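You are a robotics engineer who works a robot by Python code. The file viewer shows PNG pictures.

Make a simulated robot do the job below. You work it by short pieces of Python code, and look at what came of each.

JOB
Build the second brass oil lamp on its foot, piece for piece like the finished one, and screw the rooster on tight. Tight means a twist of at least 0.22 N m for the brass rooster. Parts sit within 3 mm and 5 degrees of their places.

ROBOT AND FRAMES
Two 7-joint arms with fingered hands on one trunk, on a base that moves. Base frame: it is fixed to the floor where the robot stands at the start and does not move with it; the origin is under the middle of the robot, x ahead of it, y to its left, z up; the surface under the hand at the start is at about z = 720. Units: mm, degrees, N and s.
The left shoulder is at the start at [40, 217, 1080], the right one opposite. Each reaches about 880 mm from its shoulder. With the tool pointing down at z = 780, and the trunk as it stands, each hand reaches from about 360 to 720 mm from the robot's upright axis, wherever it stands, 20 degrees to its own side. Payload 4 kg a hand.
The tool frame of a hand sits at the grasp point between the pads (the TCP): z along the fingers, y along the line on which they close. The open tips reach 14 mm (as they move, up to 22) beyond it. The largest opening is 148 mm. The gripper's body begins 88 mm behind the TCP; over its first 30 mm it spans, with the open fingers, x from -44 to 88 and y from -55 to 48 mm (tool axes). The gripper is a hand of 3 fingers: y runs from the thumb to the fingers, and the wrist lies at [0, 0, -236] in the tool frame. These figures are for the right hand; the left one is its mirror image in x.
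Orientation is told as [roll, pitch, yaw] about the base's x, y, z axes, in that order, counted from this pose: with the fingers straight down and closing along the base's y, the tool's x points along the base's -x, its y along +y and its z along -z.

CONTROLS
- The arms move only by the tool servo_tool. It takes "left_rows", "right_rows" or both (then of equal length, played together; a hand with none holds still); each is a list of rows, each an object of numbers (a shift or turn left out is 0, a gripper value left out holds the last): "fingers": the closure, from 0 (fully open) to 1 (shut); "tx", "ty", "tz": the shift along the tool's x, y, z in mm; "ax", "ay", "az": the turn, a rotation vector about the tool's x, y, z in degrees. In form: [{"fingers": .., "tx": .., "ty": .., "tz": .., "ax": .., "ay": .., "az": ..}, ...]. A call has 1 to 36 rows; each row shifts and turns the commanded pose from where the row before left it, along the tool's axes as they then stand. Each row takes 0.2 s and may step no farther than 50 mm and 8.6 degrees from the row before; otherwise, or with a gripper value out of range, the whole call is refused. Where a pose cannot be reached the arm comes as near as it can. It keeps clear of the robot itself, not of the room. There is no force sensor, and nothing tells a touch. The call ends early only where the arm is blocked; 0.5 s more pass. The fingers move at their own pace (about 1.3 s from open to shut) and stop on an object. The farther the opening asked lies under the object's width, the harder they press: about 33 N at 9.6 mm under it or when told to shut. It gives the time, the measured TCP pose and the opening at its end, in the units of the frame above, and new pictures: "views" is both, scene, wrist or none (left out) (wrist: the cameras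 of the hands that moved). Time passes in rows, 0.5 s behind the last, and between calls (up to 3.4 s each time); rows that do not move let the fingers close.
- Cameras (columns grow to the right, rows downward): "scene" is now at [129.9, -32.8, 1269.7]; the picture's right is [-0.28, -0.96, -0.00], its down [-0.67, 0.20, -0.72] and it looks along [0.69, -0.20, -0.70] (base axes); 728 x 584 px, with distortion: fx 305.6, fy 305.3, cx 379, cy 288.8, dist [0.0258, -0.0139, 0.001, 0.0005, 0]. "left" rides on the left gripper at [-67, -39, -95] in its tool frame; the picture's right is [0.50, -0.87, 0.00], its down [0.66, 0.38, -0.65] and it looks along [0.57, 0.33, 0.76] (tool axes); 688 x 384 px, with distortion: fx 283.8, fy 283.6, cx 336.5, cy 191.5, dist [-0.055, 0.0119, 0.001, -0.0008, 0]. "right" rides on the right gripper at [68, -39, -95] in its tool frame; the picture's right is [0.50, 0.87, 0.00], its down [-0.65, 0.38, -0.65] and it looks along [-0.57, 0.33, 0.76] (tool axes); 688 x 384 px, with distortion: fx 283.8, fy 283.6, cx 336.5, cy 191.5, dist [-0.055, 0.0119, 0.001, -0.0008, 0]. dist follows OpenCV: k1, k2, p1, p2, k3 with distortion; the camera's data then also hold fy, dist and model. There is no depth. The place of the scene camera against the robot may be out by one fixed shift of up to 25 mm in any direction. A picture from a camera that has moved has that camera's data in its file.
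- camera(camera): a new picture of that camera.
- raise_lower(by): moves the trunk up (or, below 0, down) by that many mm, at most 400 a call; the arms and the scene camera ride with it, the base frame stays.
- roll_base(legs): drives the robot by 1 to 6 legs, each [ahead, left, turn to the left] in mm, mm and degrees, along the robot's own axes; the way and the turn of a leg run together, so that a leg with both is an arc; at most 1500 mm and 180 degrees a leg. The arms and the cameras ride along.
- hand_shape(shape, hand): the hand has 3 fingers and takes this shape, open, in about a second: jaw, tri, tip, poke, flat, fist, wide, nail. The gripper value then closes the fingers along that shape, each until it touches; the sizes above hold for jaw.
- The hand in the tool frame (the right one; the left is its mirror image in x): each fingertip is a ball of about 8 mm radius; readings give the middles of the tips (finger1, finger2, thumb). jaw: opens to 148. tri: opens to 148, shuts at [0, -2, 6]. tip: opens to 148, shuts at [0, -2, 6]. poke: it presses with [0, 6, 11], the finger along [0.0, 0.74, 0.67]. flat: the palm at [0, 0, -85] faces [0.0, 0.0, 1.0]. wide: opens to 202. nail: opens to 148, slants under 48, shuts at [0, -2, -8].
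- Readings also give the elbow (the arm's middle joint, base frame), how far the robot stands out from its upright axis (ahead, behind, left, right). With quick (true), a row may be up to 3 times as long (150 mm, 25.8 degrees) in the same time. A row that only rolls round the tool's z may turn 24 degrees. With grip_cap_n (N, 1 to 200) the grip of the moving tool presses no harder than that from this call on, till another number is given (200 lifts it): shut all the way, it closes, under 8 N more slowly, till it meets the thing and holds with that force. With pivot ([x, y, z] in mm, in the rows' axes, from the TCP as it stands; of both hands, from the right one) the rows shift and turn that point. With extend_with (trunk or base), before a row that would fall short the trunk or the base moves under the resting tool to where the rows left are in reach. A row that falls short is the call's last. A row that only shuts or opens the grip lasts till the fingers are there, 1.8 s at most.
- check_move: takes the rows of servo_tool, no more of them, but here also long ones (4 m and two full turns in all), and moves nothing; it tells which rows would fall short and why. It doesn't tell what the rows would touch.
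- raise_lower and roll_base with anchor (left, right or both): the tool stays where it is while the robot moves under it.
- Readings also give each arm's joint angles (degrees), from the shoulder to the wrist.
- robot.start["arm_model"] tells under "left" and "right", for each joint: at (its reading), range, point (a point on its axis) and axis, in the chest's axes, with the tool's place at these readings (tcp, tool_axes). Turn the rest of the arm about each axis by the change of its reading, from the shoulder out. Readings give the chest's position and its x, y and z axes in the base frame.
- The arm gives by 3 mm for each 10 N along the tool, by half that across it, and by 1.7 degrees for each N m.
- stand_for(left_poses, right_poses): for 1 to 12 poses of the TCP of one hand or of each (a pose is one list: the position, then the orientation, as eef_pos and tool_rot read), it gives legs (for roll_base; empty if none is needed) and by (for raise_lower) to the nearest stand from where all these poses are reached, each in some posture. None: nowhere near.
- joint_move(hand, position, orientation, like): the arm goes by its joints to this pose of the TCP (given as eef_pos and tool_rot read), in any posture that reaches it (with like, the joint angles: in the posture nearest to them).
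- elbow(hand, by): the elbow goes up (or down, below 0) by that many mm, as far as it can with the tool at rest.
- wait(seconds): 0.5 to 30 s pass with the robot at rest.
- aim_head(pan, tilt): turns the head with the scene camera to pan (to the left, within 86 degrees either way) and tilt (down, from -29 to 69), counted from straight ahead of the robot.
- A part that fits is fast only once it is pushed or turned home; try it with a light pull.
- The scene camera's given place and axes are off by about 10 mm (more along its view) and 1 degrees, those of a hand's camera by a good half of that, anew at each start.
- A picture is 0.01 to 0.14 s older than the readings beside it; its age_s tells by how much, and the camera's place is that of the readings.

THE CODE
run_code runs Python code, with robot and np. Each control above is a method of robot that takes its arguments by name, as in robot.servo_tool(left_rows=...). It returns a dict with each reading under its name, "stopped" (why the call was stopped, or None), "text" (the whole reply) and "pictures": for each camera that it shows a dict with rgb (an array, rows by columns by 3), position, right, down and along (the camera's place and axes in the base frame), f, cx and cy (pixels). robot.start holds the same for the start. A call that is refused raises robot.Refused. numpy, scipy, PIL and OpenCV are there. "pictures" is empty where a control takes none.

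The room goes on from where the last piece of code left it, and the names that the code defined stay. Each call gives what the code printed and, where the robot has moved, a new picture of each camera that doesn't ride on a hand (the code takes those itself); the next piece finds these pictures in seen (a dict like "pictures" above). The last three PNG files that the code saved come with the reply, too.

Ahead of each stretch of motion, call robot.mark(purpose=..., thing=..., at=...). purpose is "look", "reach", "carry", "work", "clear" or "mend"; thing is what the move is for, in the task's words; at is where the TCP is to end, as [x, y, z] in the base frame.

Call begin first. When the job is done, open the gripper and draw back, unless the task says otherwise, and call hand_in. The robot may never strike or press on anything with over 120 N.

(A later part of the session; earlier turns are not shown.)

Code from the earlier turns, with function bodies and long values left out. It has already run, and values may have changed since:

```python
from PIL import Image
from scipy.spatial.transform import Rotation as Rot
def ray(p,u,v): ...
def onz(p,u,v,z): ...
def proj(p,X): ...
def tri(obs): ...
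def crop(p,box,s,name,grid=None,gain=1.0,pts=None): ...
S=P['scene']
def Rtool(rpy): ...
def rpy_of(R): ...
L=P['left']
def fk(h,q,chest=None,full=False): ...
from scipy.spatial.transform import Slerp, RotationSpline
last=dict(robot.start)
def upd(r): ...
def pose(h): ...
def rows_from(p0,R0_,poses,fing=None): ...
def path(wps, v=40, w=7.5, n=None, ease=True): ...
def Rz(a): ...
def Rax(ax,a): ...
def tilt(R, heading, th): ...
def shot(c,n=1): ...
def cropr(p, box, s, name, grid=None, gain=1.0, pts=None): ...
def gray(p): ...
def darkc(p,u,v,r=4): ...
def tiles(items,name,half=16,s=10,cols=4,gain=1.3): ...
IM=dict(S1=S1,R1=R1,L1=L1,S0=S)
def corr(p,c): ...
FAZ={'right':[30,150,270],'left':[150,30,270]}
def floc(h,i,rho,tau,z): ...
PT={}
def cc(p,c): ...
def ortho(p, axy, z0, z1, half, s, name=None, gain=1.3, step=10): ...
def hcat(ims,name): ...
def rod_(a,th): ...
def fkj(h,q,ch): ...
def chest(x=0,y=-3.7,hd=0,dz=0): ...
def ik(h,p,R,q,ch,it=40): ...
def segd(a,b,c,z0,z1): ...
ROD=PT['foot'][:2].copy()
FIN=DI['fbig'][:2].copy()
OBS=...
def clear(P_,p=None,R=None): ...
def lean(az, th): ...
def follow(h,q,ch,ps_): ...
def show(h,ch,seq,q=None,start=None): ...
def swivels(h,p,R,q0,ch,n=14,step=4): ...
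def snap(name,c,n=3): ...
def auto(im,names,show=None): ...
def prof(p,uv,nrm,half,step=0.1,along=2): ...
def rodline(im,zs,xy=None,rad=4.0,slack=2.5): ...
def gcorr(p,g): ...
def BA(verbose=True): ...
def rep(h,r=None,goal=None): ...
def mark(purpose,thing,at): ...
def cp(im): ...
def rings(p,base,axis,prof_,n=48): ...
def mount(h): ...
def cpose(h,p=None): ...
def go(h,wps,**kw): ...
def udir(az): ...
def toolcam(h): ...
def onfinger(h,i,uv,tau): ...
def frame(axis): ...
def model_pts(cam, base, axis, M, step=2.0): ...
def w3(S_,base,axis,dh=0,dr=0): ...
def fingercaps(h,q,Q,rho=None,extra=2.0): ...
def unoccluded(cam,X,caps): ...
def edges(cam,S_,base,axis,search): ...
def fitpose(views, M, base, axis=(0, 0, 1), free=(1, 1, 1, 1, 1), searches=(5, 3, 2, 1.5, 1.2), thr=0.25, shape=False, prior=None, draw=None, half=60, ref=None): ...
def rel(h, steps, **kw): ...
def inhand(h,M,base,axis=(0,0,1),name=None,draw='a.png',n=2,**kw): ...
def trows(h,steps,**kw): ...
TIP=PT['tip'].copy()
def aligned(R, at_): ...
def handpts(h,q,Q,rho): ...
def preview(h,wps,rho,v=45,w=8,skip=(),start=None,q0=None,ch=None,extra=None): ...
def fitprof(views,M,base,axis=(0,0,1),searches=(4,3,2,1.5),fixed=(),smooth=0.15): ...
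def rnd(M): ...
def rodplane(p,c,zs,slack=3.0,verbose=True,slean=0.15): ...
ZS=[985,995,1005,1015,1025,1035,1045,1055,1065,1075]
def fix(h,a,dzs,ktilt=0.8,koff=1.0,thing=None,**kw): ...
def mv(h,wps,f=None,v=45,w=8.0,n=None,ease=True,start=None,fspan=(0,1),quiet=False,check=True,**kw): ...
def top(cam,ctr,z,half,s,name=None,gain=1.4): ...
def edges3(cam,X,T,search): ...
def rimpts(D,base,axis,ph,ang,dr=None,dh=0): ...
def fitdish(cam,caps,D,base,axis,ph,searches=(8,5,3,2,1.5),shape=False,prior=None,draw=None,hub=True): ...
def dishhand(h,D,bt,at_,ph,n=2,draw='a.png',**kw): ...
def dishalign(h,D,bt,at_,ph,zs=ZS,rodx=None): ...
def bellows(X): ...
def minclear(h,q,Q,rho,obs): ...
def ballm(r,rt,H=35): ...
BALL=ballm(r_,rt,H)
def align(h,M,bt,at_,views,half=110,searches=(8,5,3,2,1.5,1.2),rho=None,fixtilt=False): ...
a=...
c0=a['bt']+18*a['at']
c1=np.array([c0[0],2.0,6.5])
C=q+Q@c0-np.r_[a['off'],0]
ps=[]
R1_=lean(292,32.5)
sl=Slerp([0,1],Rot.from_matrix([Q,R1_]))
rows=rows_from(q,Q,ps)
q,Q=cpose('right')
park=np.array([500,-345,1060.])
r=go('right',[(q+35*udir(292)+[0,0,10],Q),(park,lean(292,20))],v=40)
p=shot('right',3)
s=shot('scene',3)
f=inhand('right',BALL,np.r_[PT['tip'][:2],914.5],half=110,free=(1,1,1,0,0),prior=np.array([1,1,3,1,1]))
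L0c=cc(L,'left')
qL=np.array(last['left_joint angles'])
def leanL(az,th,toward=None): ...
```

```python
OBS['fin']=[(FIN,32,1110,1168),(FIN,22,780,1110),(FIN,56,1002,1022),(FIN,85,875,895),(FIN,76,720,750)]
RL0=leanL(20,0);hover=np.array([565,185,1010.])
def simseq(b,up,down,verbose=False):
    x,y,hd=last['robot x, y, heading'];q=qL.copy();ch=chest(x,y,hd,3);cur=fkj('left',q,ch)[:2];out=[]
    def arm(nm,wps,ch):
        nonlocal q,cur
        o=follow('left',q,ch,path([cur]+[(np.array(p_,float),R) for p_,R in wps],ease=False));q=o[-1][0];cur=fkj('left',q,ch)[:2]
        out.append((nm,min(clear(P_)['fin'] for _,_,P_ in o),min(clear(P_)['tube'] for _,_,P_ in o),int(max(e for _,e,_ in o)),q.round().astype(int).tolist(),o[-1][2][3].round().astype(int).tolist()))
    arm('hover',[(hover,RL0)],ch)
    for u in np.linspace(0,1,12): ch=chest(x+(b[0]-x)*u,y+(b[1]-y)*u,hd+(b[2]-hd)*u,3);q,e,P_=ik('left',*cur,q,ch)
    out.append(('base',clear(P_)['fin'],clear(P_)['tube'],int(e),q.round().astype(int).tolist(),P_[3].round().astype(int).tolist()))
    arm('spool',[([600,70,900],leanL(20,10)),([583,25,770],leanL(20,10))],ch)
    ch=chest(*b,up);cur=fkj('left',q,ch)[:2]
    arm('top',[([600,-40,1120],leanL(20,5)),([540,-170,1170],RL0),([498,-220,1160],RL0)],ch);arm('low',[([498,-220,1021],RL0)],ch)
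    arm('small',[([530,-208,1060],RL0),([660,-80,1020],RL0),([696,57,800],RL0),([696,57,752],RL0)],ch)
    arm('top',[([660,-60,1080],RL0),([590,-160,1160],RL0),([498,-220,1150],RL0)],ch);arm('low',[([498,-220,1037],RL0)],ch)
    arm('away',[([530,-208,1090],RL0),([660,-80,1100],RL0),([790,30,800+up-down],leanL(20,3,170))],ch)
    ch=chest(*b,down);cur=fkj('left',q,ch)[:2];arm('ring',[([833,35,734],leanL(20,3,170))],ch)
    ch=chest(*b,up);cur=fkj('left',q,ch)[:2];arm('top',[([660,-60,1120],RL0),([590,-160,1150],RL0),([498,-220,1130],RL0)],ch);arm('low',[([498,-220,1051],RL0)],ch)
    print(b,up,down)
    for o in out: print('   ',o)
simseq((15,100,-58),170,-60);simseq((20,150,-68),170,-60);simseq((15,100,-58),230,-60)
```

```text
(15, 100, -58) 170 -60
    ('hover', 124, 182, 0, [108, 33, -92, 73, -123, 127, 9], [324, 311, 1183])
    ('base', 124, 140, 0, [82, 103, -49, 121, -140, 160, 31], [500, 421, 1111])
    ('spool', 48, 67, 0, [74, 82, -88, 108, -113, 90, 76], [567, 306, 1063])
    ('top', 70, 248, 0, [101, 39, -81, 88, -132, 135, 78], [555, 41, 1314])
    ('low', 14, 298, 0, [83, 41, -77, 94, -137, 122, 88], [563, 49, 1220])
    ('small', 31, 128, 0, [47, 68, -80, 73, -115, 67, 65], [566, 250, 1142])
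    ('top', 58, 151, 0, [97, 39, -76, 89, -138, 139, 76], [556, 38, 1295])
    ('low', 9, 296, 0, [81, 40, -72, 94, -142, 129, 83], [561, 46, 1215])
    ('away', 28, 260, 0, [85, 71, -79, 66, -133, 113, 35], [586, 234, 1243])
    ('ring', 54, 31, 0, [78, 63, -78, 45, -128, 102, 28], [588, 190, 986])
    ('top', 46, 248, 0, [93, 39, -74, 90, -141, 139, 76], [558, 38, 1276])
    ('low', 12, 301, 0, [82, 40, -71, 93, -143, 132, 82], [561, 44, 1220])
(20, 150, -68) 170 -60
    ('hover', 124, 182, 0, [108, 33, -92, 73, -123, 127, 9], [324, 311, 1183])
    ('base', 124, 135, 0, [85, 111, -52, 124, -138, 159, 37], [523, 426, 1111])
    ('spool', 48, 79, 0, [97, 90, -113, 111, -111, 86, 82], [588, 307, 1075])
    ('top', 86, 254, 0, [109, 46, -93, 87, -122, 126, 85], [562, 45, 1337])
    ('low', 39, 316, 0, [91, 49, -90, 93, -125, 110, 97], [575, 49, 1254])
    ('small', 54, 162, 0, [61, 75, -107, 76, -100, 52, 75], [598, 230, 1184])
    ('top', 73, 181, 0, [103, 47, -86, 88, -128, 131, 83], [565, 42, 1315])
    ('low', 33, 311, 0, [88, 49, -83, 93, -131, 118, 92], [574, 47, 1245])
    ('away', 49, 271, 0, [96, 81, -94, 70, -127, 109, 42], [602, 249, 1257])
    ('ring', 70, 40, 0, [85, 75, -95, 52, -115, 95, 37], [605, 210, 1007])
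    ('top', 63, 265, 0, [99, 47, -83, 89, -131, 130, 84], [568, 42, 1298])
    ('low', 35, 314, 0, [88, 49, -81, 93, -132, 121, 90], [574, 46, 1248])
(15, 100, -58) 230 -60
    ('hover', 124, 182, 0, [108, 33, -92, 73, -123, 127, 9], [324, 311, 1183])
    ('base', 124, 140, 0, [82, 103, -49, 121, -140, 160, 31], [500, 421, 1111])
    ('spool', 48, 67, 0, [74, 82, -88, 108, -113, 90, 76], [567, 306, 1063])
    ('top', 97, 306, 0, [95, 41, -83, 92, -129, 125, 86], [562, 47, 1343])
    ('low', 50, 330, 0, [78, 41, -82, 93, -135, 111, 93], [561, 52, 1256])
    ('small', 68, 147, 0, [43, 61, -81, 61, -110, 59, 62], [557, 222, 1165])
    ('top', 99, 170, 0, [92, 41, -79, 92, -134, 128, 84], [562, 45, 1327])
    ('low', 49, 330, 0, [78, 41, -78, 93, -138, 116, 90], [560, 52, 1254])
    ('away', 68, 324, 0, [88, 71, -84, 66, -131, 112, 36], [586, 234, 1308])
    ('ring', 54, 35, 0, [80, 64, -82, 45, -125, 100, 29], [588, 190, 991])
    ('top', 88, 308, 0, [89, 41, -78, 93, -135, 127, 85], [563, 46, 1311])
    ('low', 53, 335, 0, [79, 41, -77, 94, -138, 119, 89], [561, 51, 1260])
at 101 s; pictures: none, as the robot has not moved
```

```python
import inspect
s=shot('scene',4);Image.fromarray(s['rgb'].astype(np.uint8)).resize((1456,1168),Image.LANCZOS).save('s.png')
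l=shot('left',3);Image.fromarray(l['rgb'].astype(np.uint8)).resize((1376,768),Image.LANCZOS).save('l.png')
print({k:v for k,v in last.items() if k not in('pictures','text')})
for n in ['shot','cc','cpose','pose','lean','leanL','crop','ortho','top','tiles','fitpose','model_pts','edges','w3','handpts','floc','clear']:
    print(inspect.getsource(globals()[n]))
```

```text
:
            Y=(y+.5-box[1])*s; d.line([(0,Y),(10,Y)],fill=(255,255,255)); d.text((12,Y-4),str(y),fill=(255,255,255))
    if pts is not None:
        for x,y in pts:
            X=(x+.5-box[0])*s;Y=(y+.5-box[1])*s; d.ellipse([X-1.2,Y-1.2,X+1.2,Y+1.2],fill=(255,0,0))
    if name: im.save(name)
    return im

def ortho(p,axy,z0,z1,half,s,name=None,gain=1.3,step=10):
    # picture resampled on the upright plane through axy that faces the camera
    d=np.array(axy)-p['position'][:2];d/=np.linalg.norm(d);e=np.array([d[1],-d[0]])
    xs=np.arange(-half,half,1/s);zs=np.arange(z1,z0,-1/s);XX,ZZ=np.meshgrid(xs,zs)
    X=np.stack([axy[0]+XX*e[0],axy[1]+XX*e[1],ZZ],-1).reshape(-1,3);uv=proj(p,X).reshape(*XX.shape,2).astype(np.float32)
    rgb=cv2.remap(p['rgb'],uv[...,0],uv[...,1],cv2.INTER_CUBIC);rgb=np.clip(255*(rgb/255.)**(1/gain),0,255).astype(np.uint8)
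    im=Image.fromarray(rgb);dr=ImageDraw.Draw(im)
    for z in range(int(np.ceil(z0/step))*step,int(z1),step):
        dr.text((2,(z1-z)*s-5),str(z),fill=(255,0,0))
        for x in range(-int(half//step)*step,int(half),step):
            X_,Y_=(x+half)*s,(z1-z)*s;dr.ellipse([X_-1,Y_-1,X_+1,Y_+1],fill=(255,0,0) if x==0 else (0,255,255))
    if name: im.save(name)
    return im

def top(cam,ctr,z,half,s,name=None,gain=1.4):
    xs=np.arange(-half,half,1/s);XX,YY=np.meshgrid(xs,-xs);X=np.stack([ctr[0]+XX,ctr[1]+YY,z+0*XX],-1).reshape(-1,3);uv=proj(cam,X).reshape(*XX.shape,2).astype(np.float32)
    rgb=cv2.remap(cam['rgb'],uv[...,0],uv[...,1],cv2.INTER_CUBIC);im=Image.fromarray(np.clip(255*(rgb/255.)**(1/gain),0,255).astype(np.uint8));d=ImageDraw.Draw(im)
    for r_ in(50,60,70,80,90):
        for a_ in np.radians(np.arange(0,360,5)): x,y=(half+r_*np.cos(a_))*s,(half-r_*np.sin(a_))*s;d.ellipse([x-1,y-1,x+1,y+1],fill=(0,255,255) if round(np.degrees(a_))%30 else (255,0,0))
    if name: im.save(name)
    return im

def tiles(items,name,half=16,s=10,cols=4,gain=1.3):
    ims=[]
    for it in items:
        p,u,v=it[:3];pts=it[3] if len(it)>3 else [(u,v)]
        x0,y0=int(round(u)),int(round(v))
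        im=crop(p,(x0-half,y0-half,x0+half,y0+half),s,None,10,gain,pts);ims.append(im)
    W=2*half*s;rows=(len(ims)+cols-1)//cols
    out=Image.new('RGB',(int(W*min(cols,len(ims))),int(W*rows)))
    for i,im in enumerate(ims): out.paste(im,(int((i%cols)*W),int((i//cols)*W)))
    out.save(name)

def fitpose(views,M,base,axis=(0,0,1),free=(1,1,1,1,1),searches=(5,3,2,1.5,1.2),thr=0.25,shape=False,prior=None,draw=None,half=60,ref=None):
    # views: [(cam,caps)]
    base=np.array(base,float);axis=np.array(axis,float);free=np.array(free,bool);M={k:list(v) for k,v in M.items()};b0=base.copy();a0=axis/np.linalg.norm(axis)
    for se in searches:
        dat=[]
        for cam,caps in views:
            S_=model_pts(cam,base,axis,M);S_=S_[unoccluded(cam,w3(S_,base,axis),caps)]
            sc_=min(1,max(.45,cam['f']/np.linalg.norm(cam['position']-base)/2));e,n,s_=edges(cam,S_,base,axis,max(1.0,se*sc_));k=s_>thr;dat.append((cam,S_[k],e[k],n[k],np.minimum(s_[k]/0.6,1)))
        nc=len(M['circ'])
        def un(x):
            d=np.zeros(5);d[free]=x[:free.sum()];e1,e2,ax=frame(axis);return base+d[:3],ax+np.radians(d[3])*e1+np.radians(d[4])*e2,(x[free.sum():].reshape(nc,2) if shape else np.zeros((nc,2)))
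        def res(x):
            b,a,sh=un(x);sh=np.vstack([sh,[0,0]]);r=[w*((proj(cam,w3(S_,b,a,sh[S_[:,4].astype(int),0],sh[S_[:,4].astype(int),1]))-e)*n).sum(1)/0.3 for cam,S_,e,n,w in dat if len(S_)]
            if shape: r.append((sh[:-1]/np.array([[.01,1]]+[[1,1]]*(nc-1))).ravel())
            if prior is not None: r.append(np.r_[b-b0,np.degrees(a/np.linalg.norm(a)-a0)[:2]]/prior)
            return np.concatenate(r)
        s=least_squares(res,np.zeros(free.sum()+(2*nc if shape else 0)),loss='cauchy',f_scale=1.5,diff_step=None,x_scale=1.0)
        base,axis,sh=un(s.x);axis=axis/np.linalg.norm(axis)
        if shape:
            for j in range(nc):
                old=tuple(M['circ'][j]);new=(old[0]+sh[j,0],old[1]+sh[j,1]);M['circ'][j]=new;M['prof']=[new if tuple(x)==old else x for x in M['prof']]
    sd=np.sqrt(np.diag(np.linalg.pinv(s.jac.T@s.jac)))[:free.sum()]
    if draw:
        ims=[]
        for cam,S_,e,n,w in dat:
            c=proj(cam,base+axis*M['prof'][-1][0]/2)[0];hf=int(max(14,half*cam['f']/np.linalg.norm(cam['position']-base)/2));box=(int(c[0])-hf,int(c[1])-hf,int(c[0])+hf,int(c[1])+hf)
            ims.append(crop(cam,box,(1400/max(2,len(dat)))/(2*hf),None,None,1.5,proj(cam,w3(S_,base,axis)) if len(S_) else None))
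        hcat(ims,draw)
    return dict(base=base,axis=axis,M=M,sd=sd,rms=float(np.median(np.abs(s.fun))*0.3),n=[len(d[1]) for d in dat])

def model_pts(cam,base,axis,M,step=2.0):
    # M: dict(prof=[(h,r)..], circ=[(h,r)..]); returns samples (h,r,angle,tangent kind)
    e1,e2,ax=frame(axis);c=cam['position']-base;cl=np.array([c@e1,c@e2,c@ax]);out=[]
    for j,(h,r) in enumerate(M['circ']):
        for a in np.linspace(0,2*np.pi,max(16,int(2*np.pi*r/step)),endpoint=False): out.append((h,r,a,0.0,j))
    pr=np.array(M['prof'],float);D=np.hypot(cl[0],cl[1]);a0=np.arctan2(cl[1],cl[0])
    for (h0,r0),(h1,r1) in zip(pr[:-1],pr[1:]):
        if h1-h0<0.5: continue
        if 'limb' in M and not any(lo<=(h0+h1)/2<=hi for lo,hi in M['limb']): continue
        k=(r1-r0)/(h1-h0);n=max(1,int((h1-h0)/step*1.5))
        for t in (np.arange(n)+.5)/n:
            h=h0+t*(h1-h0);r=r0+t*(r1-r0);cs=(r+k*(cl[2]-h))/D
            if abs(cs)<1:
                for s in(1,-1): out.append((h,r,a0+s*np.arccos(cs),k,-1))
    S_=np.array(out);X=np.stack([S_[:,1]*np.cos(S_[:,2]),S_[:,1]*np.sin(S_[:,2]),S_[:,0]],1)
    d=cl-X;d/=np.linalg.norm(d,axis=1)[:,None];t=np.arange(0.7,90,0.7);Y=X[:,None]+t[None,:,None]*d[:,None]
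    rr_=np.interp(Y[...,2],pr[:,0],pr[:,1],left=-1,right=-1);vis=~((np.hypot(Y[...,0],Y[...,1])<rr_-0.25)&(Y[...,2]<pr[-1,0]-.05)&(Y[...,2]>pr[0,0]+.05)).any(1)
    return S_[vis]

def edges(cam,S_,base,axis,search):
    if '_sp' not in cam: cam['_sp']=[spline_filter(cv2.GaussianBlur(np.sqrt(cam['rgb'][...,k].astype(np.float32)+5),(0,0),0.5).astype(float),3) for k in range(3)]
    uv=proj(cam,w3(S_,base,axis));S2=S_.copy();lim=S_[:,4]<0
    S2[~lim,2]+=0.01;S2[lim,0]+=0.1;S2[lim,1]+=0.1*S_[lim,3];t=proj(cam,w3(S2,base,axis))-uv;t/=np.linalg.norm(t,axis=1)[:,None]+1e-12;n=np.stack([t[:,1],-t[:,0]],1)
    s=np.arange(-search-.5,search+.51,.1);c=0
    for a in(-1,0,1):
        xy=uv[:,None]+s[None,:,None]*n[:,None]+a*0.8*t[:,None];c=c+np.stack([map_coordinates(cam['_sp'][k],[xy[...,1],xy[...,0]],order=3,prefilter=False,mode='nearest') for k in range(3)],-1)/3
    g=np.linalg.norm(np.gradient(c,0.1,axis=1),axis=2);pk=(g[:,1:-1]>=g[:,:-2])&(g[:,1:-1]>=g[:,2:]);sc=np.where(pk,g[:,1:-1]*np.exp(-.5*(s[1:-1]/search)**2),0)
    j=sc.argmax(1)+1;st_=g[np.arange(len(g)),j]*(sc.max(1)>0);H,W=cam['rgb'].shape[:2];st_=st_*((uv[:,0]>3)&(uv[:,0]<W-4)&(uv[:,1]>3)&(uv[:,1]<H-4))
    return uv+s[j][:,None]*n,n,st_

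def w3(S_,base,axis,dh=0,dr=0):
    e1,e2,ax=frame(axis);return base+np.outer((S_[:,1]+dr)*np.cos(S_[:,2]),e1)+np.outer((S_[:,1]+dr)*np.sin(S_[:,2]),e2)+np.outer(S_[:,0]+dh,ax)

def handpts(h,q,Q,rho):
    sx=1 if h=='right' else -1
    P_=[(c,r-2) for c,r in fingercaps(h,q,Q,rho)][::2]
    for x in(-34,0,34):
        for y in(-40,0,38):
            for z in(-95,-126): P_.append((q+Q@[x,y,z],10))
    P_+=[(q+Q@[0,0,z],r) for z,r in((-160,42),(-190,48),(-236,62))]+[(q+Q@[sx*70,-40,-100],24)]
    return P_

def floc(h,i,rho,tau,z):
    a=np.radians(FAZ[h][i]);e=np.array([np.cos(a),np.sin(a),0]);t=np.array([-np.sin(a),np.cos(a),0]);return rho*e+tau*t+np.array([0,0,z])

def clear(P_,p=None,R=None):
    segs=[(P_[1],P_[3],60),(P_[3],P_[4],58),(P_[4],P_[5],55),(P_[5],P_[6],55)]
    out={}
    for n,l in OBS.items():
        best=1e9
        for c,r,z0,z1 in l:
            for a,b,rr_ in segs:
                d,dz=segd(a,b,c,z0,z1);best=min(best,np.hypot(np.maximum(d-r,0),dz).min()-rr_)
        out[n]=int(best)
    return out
at 101 s; pictures: s.png, l.png
```

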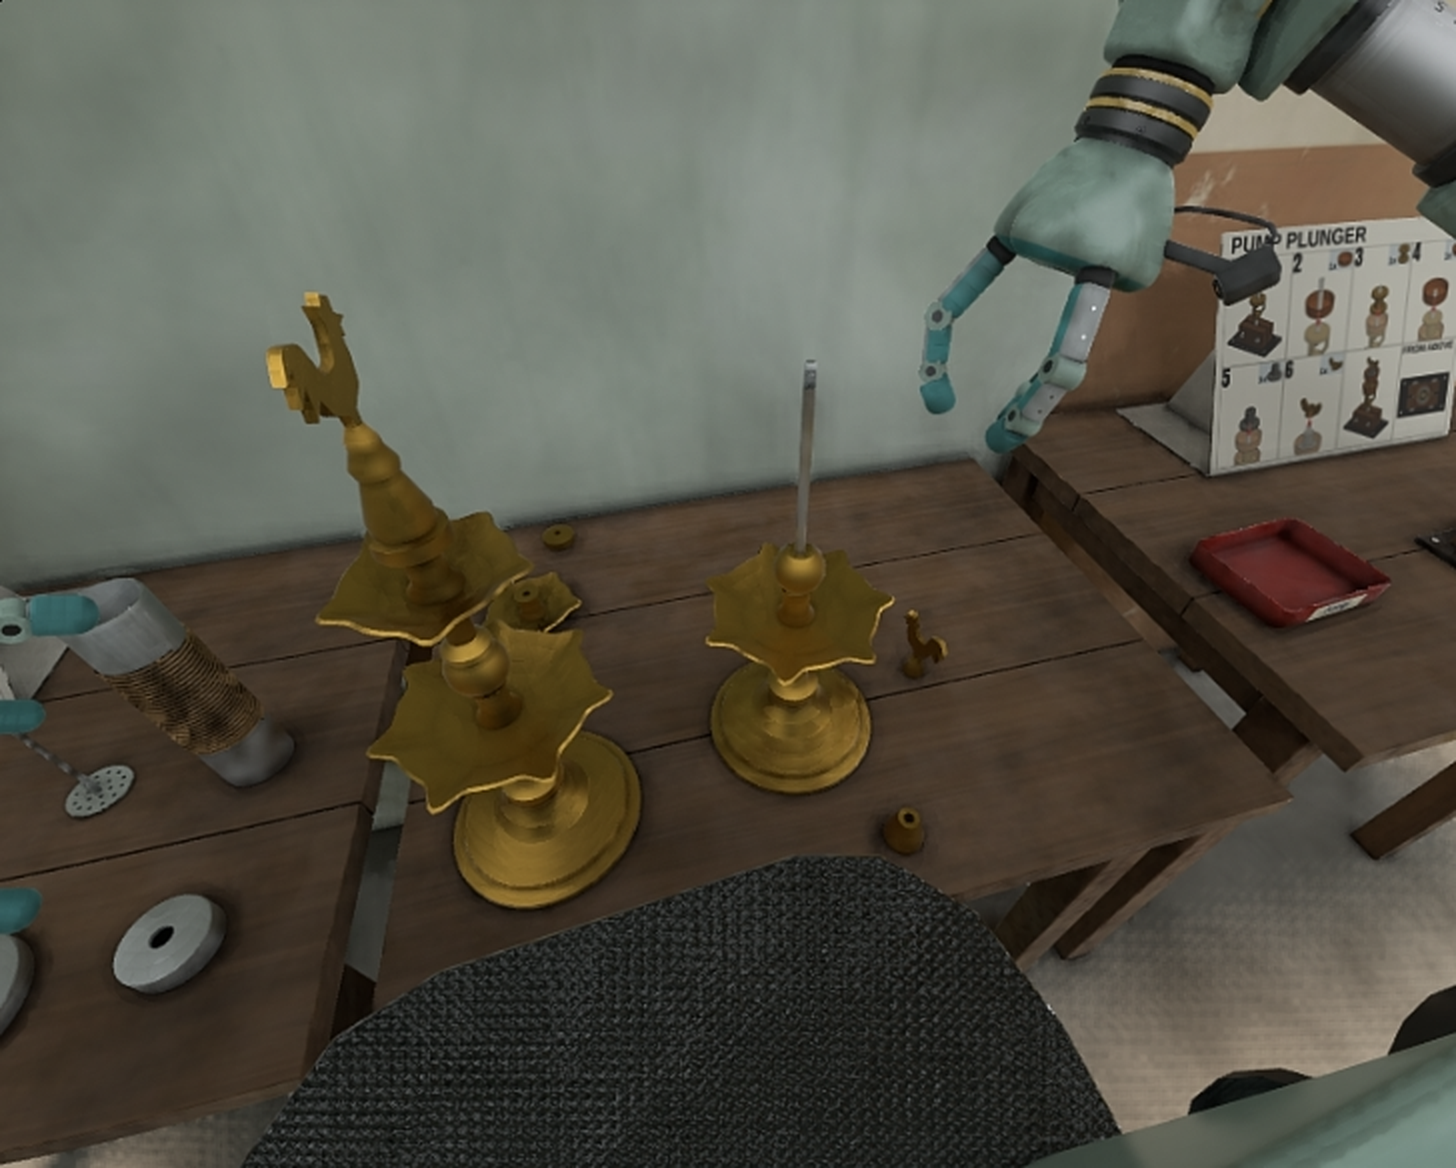

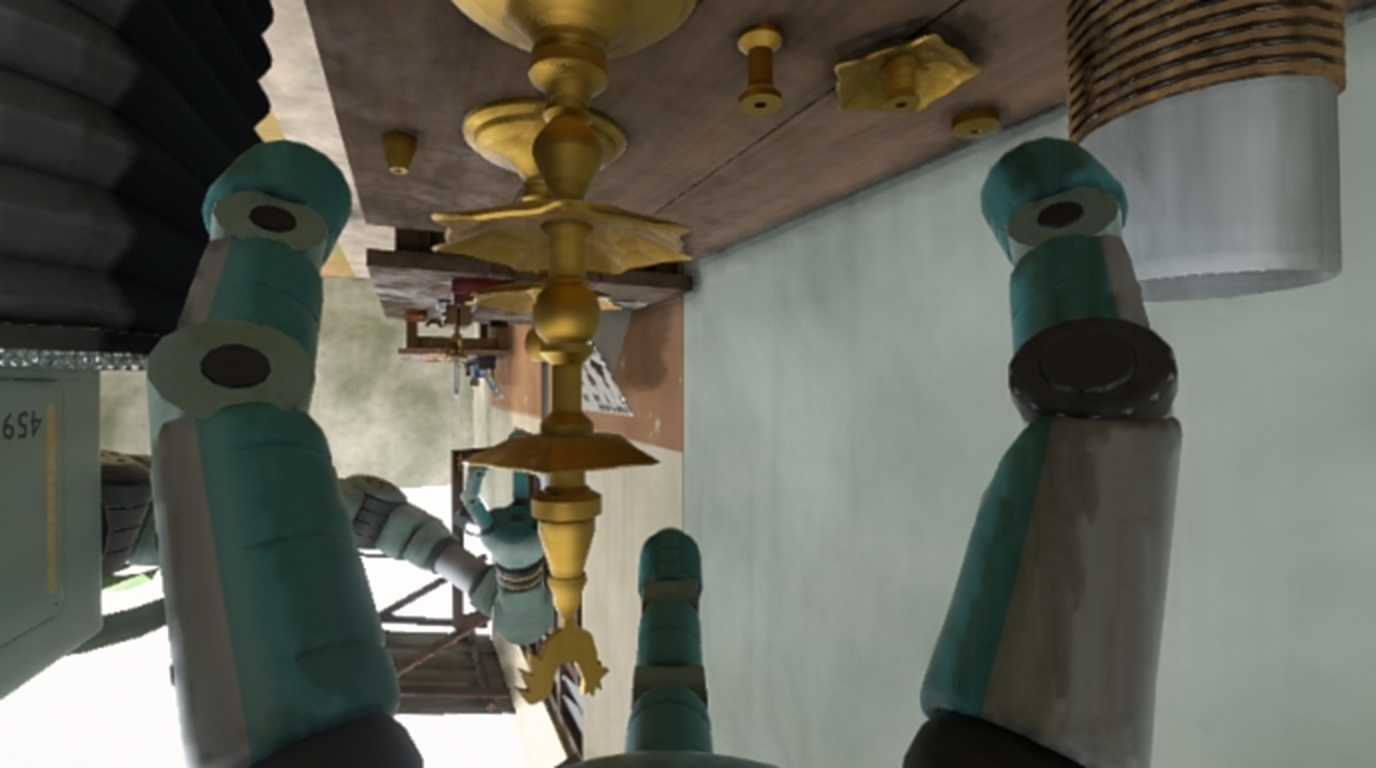

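```python
l=shot('left',6);cl=cc(l,'left');IM['Lside']=l
FINxy=np.array([439.1,16.7])
a=ortho(cl,FINxy,935,1180,65,5,None,1.6);b=ortho(cc(s,'scene'),FINxy,935,1180,65,5,None,1.6)
hcat([a,b],'a.png');print(cl['position'])
print(FAZ,hover,RL0)
print({k:v for k,v in last.items() if k not in('pictures','text')})
```

```text
[324.01533732 343.84756215 976.39469599]
{'right': [30, 150, 270], 'left': [150, 30, 270]} [ 565.  185. 1010.] [[ 0.34202014 -0.93969262  0.        ]
 [-0.93969262 -0.34202014  0.        ]
 [ 0.          0.         -1.        ]]
{'stopped': None, 'time': 100.7, 'left_eef_pos': [388.9, 230.2, 973.5], 'left_tool_rot': [30.3, 40.9, 161.7], 'left_opening': 147.8, 'left_shape': 'jaw', 'left_fingertips': [[-70.8, 41.6, 5.5], [70.4, 40.4, 6.2], [0.4, -82.3, 6.1]], 'left_joint angles': [68.9, 87.7, -59.2, 119.5, -74.3, 70.1, 58.3], 'left_elbow': [30.0, 464.9, 1085.2], 'right_eef_pos': [500.0, -345.5, 1059.0], 'right_tool_rot': [20.1, 0.0, 22.0], 'right_opening': 45.1, 'right_shape': 'jaw', 'right_fingertips': [[26.2, 14.6, 6.3], [-25.9, 15.4, 4.8], [0.2, -30.1, 6.1]], 'right_joint angles': [109.2, 58.9, -80.4, 96.9, -104.9, 130.1, 76.9], 'right_elbow': [340.5, -599.4, 1158.0], 'trunk travel left (down, up)': [-250.0, 256.0], 'robot x, y, heading': [31.0, -123.2, 7.7], 'stands out': [507.0, 276.0, 650.0, 583.0], 'chest position': [35.6, -118.8, 1086.7], 'chest axes': [[0.99, 0.1413, -0.0048], [-0.1413, 0.99, -0.0019], [0.0045, 0.0025, 1.0]], 'head pan, tilt': [-16.5, 44.0], 'arm_model': {'left': {'at': [115.72, 12.51, -75.75, 113.98, -99.23, 119.0, -23.72], 'range': [[-66.0, 170.0], [-23.0, 147.0], [-147.0, 147.0], [2.0, 144.0], [-164.0, 164.0], [-164.0, 164.0], [-172.0, 172.0]], 'point': [[37.0, 147.5, -2.4], [37.0, 217.6, -2.4], [133.2, 241.4, 44.2], [360.3, 268.4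, 162.5], [360.3, 178.2, 188.2], [306.9, -1.7, 209.7], [307.1, -1.8, 154.7]], 'axis': [[0.0, -1.0, 0.001], [-0.4364, 0.0009, 0.8997], [-0.8784, -0.217, -0.4259], [0.471, -0.2411, -0.8486], [0.2826, 0.9525, -0.1138], [0.7902, 0.3507, 0.5026], [-0.0038, 0.0015, 1.0]], 'slides': [False, False, False, False, False, False, False], 'tcp': [307.8, -2.1, -26.0], 'tool_axes': [[-1.0, -0.002, -0.0038], [-0.002, 1.0, -0.0015], [0.0038, -0.0015, -1.0]]}, 'right': {'at': [97.53, 63.07, -67.99, 129.25, -123.13, 141.11, 105.81], 'range': [[-66.0, 170.0], [-23.0, 147.0], [-147.0, 147.0], [2.0, 144.0], [-164.0, 164.0], [-164.0, 164.0], [-172.0, 172.0]], 'point': [[37.0, -145.3, -2.1], [37.0, -215.5, -2.0], [86.2, -313.2, 4.7], [224.0, -528.5, 34.9], [276.8, -462.1, 75.2], [335.7, -294.1, 138.3], [335.9, -294.2, 83.3]], 'axis': [[0.0, -1.0, 0.001], [0.1337, -0.001, -0.991], [0.4488, -0.8915, 0.0614], [-0.4551, -0.1689, 0.8743], [0.3115, 0.8896, 0.334], [-0.2337, 0.8326, -0.5021], [0.0046, -0.0011, -1.0]], 'slides': [False, False, False, False, False, False, False], 'tcp': [336.7, -294.4, -97.4], 'tool_axes': [[-1.0, -0.0001, -0.0046], [-0.0001, 1.0, -0.0011], [0.0046, -0.0011, -1.0]]}}, "left joints allow a turn about the tool's z of": [260.0, -70.0], "right joints allow a turn about the tool's z of": [100.0, -250.0]}
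at 101 s; pictures: a.png
```

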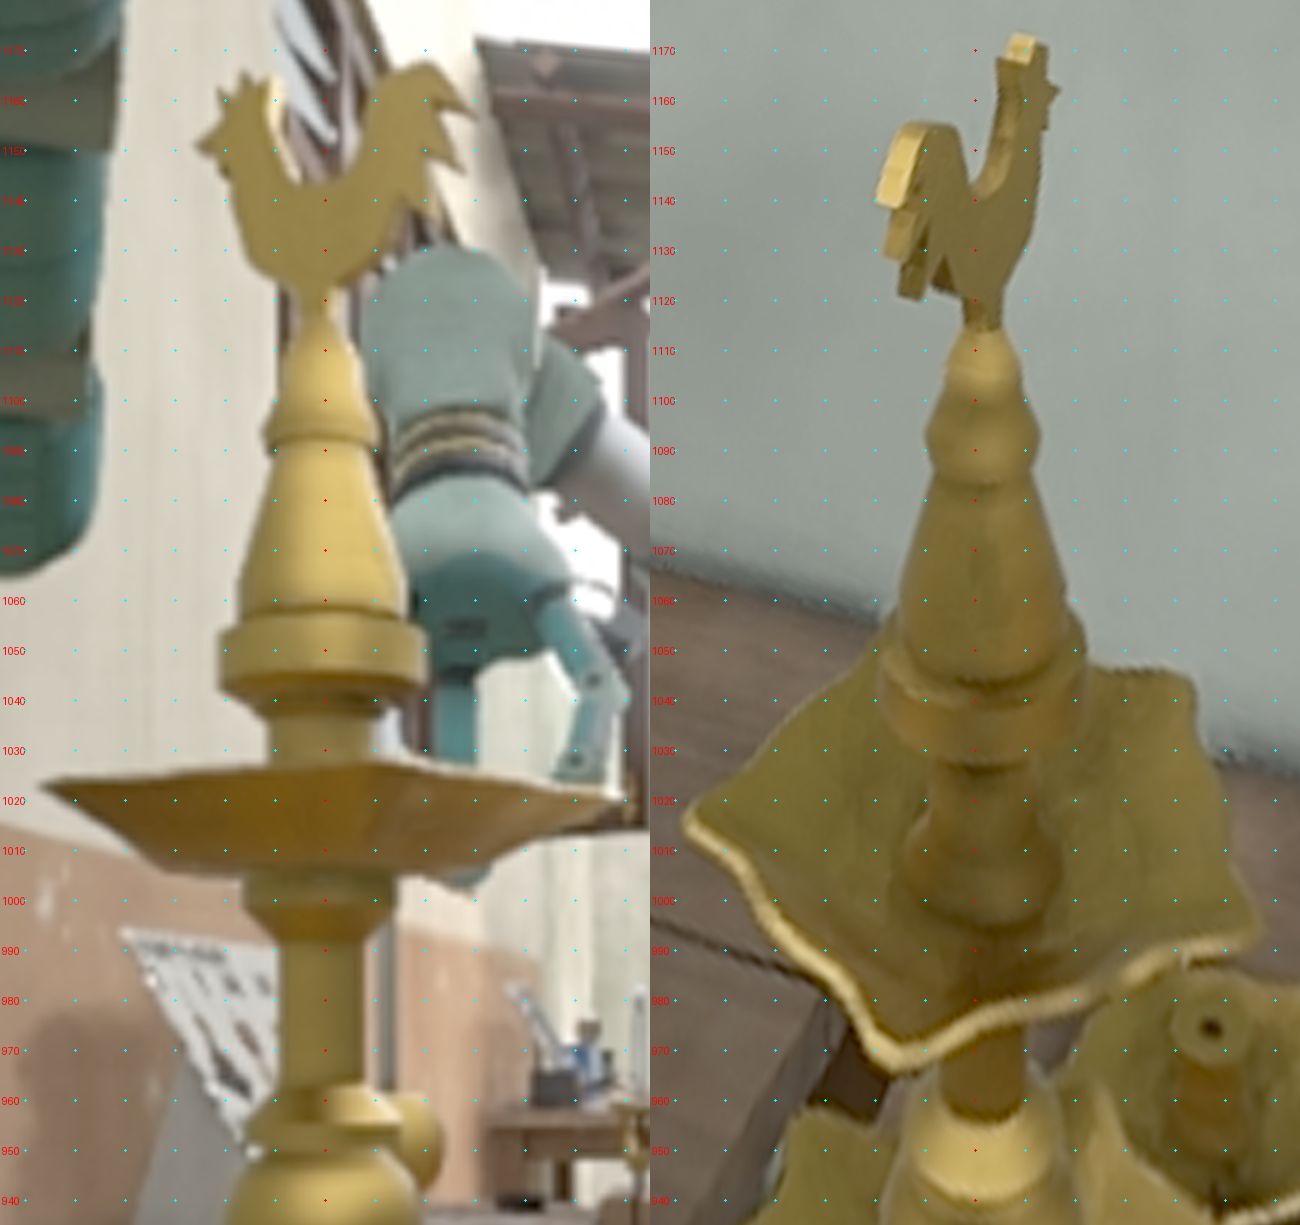

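```python
qL=np.array(last['left_joint angles'])
simseq((20,150,-68),210,-60)
j=preview('left',[(hover,RL0)],[82,45])
x0,y0,h0=last['robot x, y, heading']
def legto(x,y,hd):
    x0,y0,h0=last['robot x, y, heading'];th=hd-h0;d=np.array([x-x0,y-y0,0]);k=np.sinc(np.radians(th)/2/np.pi)
    v=Rz(-(h0+th/2))@d/k;return [float(v[0]),float(v[1]),float(th)]
leg=legto(18,150,-68);print(leg)
poly=np.array([(228,-85),(215,-122),(162,-162),(162,162),(215,122),(228,85)])
q=j.copy()
for u in np.linspace(0,1,11):
    th=leg[2]*u;d=Rz(h0+th/2)@np.array([leg[0],leg[1],0])*u*np.sinc(np.radians(th)/2/np.pi);x,y=x0+d[0],y0+d[1]
    W=poly@Rz(h0+th)[:2,:2].T+[x,y];edge=np.interp(W[:,1],[-654,-210,130,150,500],[345,295,271,263,250])
    q,e,P_=ik('left',hover,RL0,q,chest(x,y,h0+th,3))
    print(round(u,1),round(x),round(y),round(h0+th),'gap',(edge-W[:,0]).min().round(),q.round(),round(e,1),clear(P_))
```

```text
(20, 150, -68) 210 -60
    ('hover', 124, 182, 0, [108, 33, -92, 73, -123, 127, 9], [324, 311, 1183])
    ('base', 124, 135, 0, [85, 111, -52, 124, -138, 159, 37], [523, 426, 1111])
    ('spool', 48, 79, 0, [97, 90, -113, 111, -111, 86, 82], [588, 307, 1075])
    ('top', 93, 295, 0, [106, 48, -97, 90, -119, 118, 91], [567, 49, 1363])
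    ('low', 68, 346, 0, [89, 49, -95, 93, -122, 102, 101], [574, 47, 1284])
    ('small', 83, 172, 0, [56, 70, -107, 69, -94, 46, 73], [593, 209, 1199])
    ('top', 105, 192, 0, [102, 48, -91, 91, -123, 121, 90], [570, 47, 1345])
    ('low', 65, 343, 0, [87, 49, -90, 93, -126, 108, 98], [575, 49, 1280])
    ('away', 81, 314, 0, [100, 81, -99, 70, -125, 108, 43], [601, 249, 1300])
    ('ring', 70, 43, 0, [88, 75, -100, 52, -113, 93, 37], [605, 210, 1012])
    ('top', 97, 307, 0, [99, 48, -90, 92, -124, 119, 91], [572, 47, 1331])
    ('low', 69, 346, 0, [88, 49, -89, 93, -126, 110, 97], [575, 49, 1285])
0 [398. 228. 976.] hand {} low 931 arm {} q [ 71  83 -58 117 -80  77  59] e0
1 [418. 223. 980.] hand {} low 937 arm {} q [ 75  76 -58 113 -89  88  56] e0
2 [438. 218. 984.] hand {'tube': 40} low 944 arm {} q [ 81  69 -60 109 -97  98  52] e0
3 [458. 212. 988.] hand {'tube': 42} low 952 arm {} q [  86   63  -63  104 -103  106   46] e0
4 [478. 207. 992.] hand {} low 959 arm {} q [  91   57  -68   99 -108  112   40] e0
5 [498. 202. 996.] hand {} low 967 arm {} q [  96   52  -74   94 -113  118   33] e0
6 [ 518.  197. 1000.] hand {} low 976 arm {} q [ 100   46  -79   88 -116  121   26] e0
7 [ 538.  192. 1004.] hand {} low 984 arm {} q [ 104   40  -85   82 -119  124   19] e0
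8 [ 558.  187. 1009.] hand {} low 992 arm {} q [ 107   34  -90   76 -122  126   12] e0
9 [ 565.  185. 1010.] hand {} low 994 arm {} q [ 108   32  -92   73 -122  127    9] e0
[-159.8345164501696, 247.30954011843093, -75.7]
0.0 31 -123 8 gap 24.0 [ 108.   33.  -92.   73. -122.  127.    9.] 0.0 {'rod': 360, 'fin': 124, 'tube': 222}
0.1 13 -100 0 gap 40.0 [ 109.   40.  -93.   78. -124.  128.   13.] 0.0 {'rod': 360, 'fin': 124, 'tube': 222}
0.2 -1 -74 -7 gap 45.0 [ 110.   47.  -93.   83. -125.  130.   17.] 0.0 {'rod': 360, 'fin': 124, 'tube': 222}
0.3 -12 -47 -15 gap 51.0 [ 112.   55.  -94.   88. -126.  132.   21.] 0.0 {'rod': 360, 'fin': 124, 'tube': 222}
0.4 -19 -18 -23 gap 53.0 [ 114.   62.  -94.   93. -128.  135.   25.] 0.0 {'rod': 360, 'fin': 124, 'tube': 213}
0.5 -22 11 -30 gap 55.0 [ 117.   70.  -96.   98. -130.  139.   27.] 0.0 {'rod': 360, 'fin': 124, 'tube': 201}
0.6 -22 41 -38 gap 57.0 [ 122.   77.  -98.  103. -134.  145.   29.] 0.0 {'rod': 360, 'fin': 124, 'tube': 183}
0.7 -17 70 -45 gap 59.0 [ 129.   84. -101.  109. -143.  155.   26.] 0.0 {'rod': 360, 'fin': 124, 'tube': 158}
0.8 -9 98 -53 gap 58.0 [  59.   94.  -28.  114. -145.  160.   27.] 0.0 {'rod': 360, 'fin': 124, 'tube': 146}
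0.9 3 125 -60 gap 52.0 [  70.  105.  -42.  119. -131.  148.   40.] 0.0 {'rod': 360, 'fin': 124, 'tube': 158}
1.0 18 150 -68 gap 47.0 [  77.  114.  -48.  123. -127.  147.   45.] 0.0 {'rod': 360, 'fin': 124, 'tube': 153}
at 101 s; pictures: none, as the robot has not moved
```

```python
def tryhover(hv,R,via=None,leg=leg):
    cur=pose('left');ch=chest(x0,y0,h0,3);wp=([via] if via else [])+[(np.array(hv,float),R)]
    ps=path([cur]+wp,ease=False);o=follow('left',qL,ch,ps);q=o[-1][0]
    hc=[minclear('left',p_,R_,np.interp(i,[0,len(ps)/2],[82,40]),{k:OBS[k] for k in('fin','tube')}) for i,(p_,R_) in enumerate(ps)]
    print(hv,'arm',min(clear(P_)['fin'] for _,_,P_ in o),min(clear(P_)['tube'] for _,_,P_ in o),'hand',min(d['fin'] for d in hc),min(d['tube'] for d in hc),'e',round(max(e for _,e,_ in o)),q.round())
    qs=[];cl=[]
    for u in np.linspace(0,1,21):
        th=leg[2]*u;d=Rz(h0+th/2)@np.array([leg[0],leg[1],0])*u*np.sinc(np.radians(th)/2/np.pi)
        q,e,P_=ik('left',np.array(hv,float),R,q,chest(x0+d[0],y0+d[1],h0+th,3));qs.append(q);cl.append([clear(P_)['fin'],clear(P_)['tube']])
    print('    base: max j6',np.array(qs)[:,5].max().round(),'end',q.round(),'clear',np.min(cl,0),P_[3].round())
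for hv,R in [((600,150,950),leanL(20,10)),((610,130,930),leanL(20,10)),((620,120,900),leanL(20,10)),((620,120,900),leanL(20,0)),((620,140,960),leanL(20,0)),((600,120,930),leanL(20,10,150)),((600,120,930),leanL(20,10,90))]:
    tryhover(hv,R,via=(np.array([520,180,985.]),tilt(lean(35,0),250,15)))
```

```text
(600, 150, 950) arm 125 175 hand 75 50 e 0 [ 102.   20.  -97.   50. -119.  128.   -2.]
    base: max j6 152.0 end [ 109.  107.  -84.  112. -138.  152.   36.] clear [125  84] [ 542.  397. 1061.]
(610, 130, 930) arm 111 175 hand 77 46 e 0 [  99.   17.  -96.   47. -119.  126.   -1.]
    base: max j6 138.0 end [ 104.  105.  -85.  111. -129.  138.   45.] clear [111  90] [ 548.  388. 1070.]
(620, 120, 900) arm 98 159 hand 75 43 e 0 [  96.   14.  -95.   44. -120.  123.   -1.]
    base: max j6 124.0 end [  95.  104.  -85.  109. -121.  124.   51.] clear [98 98] [ 550.  386. 1080.]
(620, 120, 900) arm 100 154 hand 75 43 e 0 [  95.   21.  -90.   63. -125.  115.   16.]
    base: max j6 126.0 end [  96.  104.  -84.  117. -130.  126.   57.] clear [100  98] [ 551.  385. 1080.]
(620, 140, 960) arm 111 175 hand 74 49 e 0 [ 101.   22.  -92.   59. -124.  121.    9.]
    base: max j6 160.0 end [ 112.  103.  -84.  115. -153.  160.   31.] clear [111  84] [ 554.  379. 1066.]
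(600, 120, 930) arm 89 164 hand 73 42 e 0 [  94.   31.  -82.   81. -126.  110.   27.]
    base: max j6 125.0 end [  95.  108.  -77.  129. -132.  125.   64.] clear [ 89 105] [ 536.  407. 1082.]
(600, 120, 930) arm 121 160 hand 77 43 e 0 [  94.   28.  -83.   68. -120.  116.   16.]
    base: max j6 117.0 end [  92.  110.  -75.  122. -119.  116.   62.] clear [121 114] [ 527.  420. 1087.]
at 101 s; pictures: none, as the robot has not moved
```

```python
hover=np.array([615,110,900.]);RH=leanL(20,10,40)
via=(np.array([520,165,990.]),tilt(lean(35,0),250,15))
tryhover(hover,RH,via=via)
j=preview('left',[via,(hover,RH)],[82,20])
```

```text
[615. 110. 900.] arm 110 152 hand 65 48 e 0 [  95.   17.  -92.   51. -118.  120.    5.]
    base: max j6 120.0 end [  92.  105.  -82.  112. -117.  117.   57.] clear [110 104] [ 546.  393. 1085.]
0 [397. 227. 977.] hand {} low 934 arm {} q [ 71  83 -58 117 -80  78  59] e0
1 [416. 218. 983.] hand {} low 944 arm {} q [ 76  75 -58 113 -89  91  58] e0
2 [435. 209. 986.] hand {} low 951 arm {} q [ 82  67 -60 108 -97 102  54] e0
3 [456. 198. 989.] hand {} low 957 arm {} q [  87   60  -65  102 -103  110   49] e0
4 [479. 187. 990.] hand {} low 961 arm {} q [  93   53  -71   95 -108  117   42] e0
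5 [502. 175. 990.] hand {} low 963 arm {} q [  97   45  -77   88 -112  123   35] e0
6 [528. 161. 989.] hand {} low 964 arm {} q [ 101   38  -83   79 -114  126   27] e0
7 [558. 144. 968.] hand {} low 945 arm {} q [ 100   31  -87   71 -116  125   20] e0
8 [583. 129. 940.] hand {} low 919 arm {} q [  98   25  -89   63 -117  123   14] e0
9 [607. 115. 910.] hand {} low 890 arm {} q [  96   19  -91   55 -117  121    8] e0
10 [615. 110. 900.] hand {} low 881 arm {} q [  95   17  -92   51 -118  120    6] e0
at 101 s; pictures: none, as the robot has not moved
```

```python
mark('reach','spool-shaped piece of the lamp',hover)
r=go('left',[via,(hover,RH)],f=0.6,fspan=(0,0.7))
l=shot('left',4);IM['L_h1']=l;Image.fromarray(l['rgb']).resize((1376,768),Image.LANCZOS).save('l.png')
```

```text
t 103.3 stop None left [614.4 109.2 901. ] [9.2, 3.7, 110.2] open 58.5 tips [[-32.2, 18.9, 5.8], [33.4, 20.0, 6.5], [0.0, -38.9, 5.5]] q [95.9, 18.3, -92.6, 53.3, -116.1, 118.5, 7.5] elb [380.4, 232.1, 1118.7] chest [38.2, -120.1, 1087.0]
  cam-pose [615.4 110.  900.9] err [ 0.4 -0.   0.9] [-0.02 -0.09 -0.04]
at 103 s; pictures: scene, l.png
```

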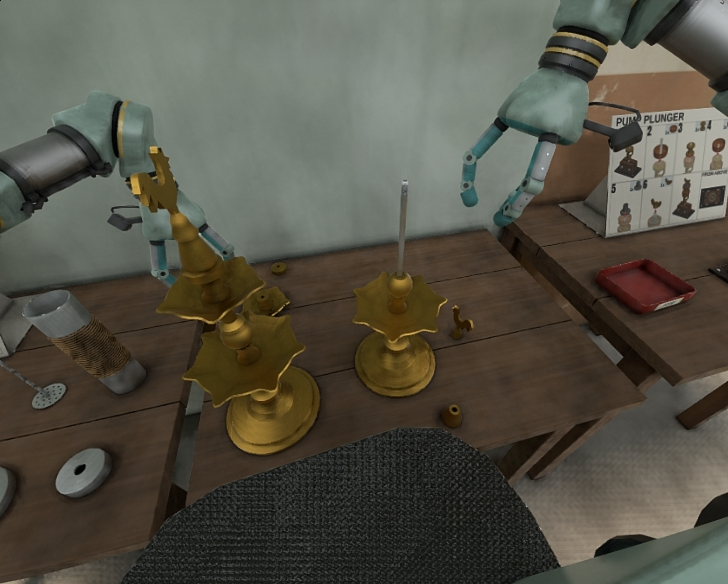

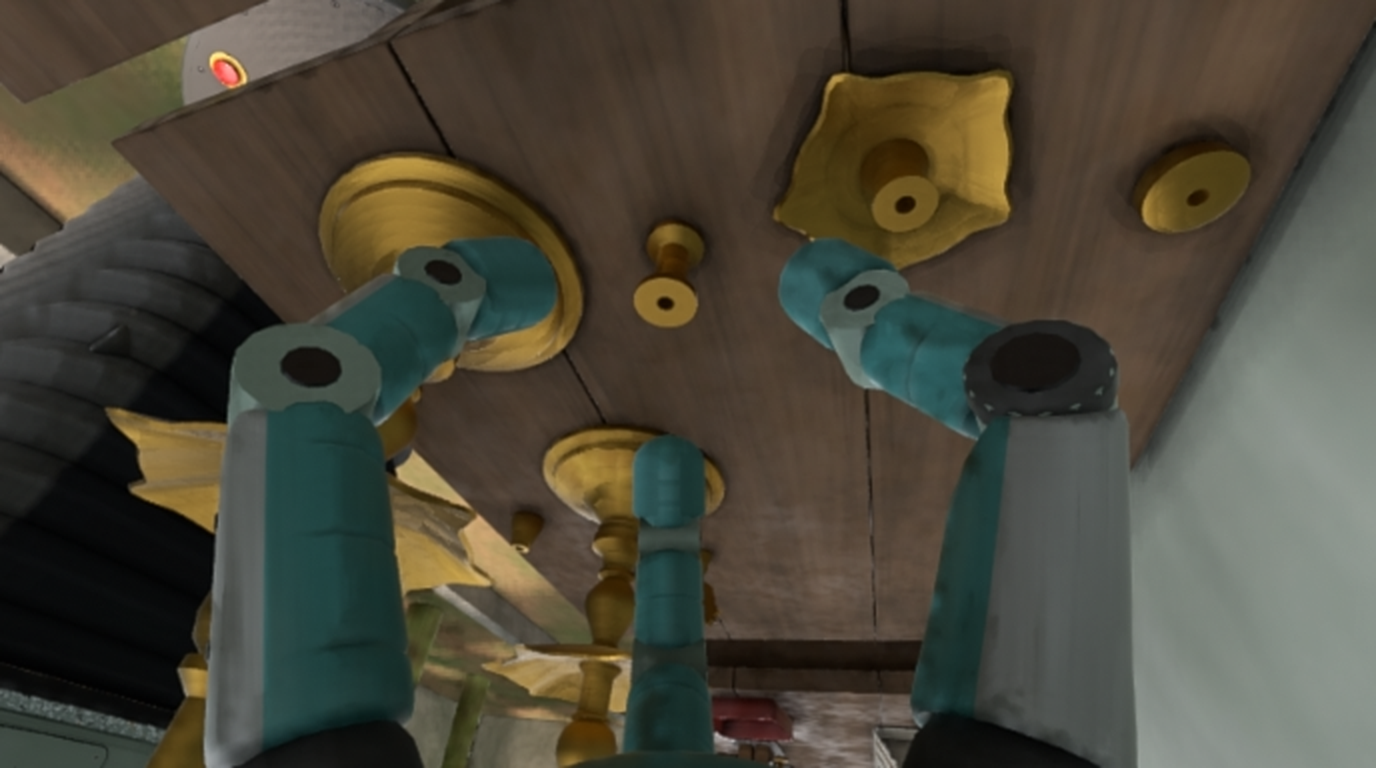

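```python
cl=cc(l,'left');q,Q=cpose('left',l);caps=fingercaps('left',q,Q)
print('back edge',[onz(cl,u/2,v/2,720).round() for u,v in[(1370,28),(1215,322),(1135,465)]])
SPOOL=dict(prof=[(0,15.5),(5,15.5),(11,8.5),(41,8.5),(47,15.5),(52,15.5)],circ=[(52,15.5),(52,4.4),(47,15.5),(5,15.5),(0,15.5)],limb=[(0,5),(11,41),(47,52)])
f=fitpose([(cl,caps)],SPOOL,[582.2,23.6,720],free=(1,1,1,0,0),draw='_1.png',searches=(6,4,3,2,1.5));print(f['base'].round(2),f['rms'],f['n'])
RING=dict(prof=[(0,20.8),(12.5,20.8)],circ=[(12.5,20.8),(12.5,4.4),(0,20.8)],limb=[(0,12.5)])
g=fitpose([(cl,caps)],RING,[832.8,34.7,720],free=(1,1,1,0,0),draw='_2.png',searches=(6,4,3,2,1.5),half=80);print(g['base'].round(2),g['rms'],g['n'])
hcat([Image.open('_1.png'),Image.open('_2.png')],'a.png')
import os;os.remove('_1.png');os.remove('_2.png')
crop(cl,(555,60,635,130),12,'b.png',None,1.5)
```

```text
back edge [array([872.,  97., 720.]), array([888., -57., 720.]), array([ 900., -205.,  720.])]
[583.51  28.62 723.67] 0.2615211284388135 [186]
[829.39  38.57 721.45] 0.1992786242717171 [117]
at 103 s; pictures: a.png, b.png
```

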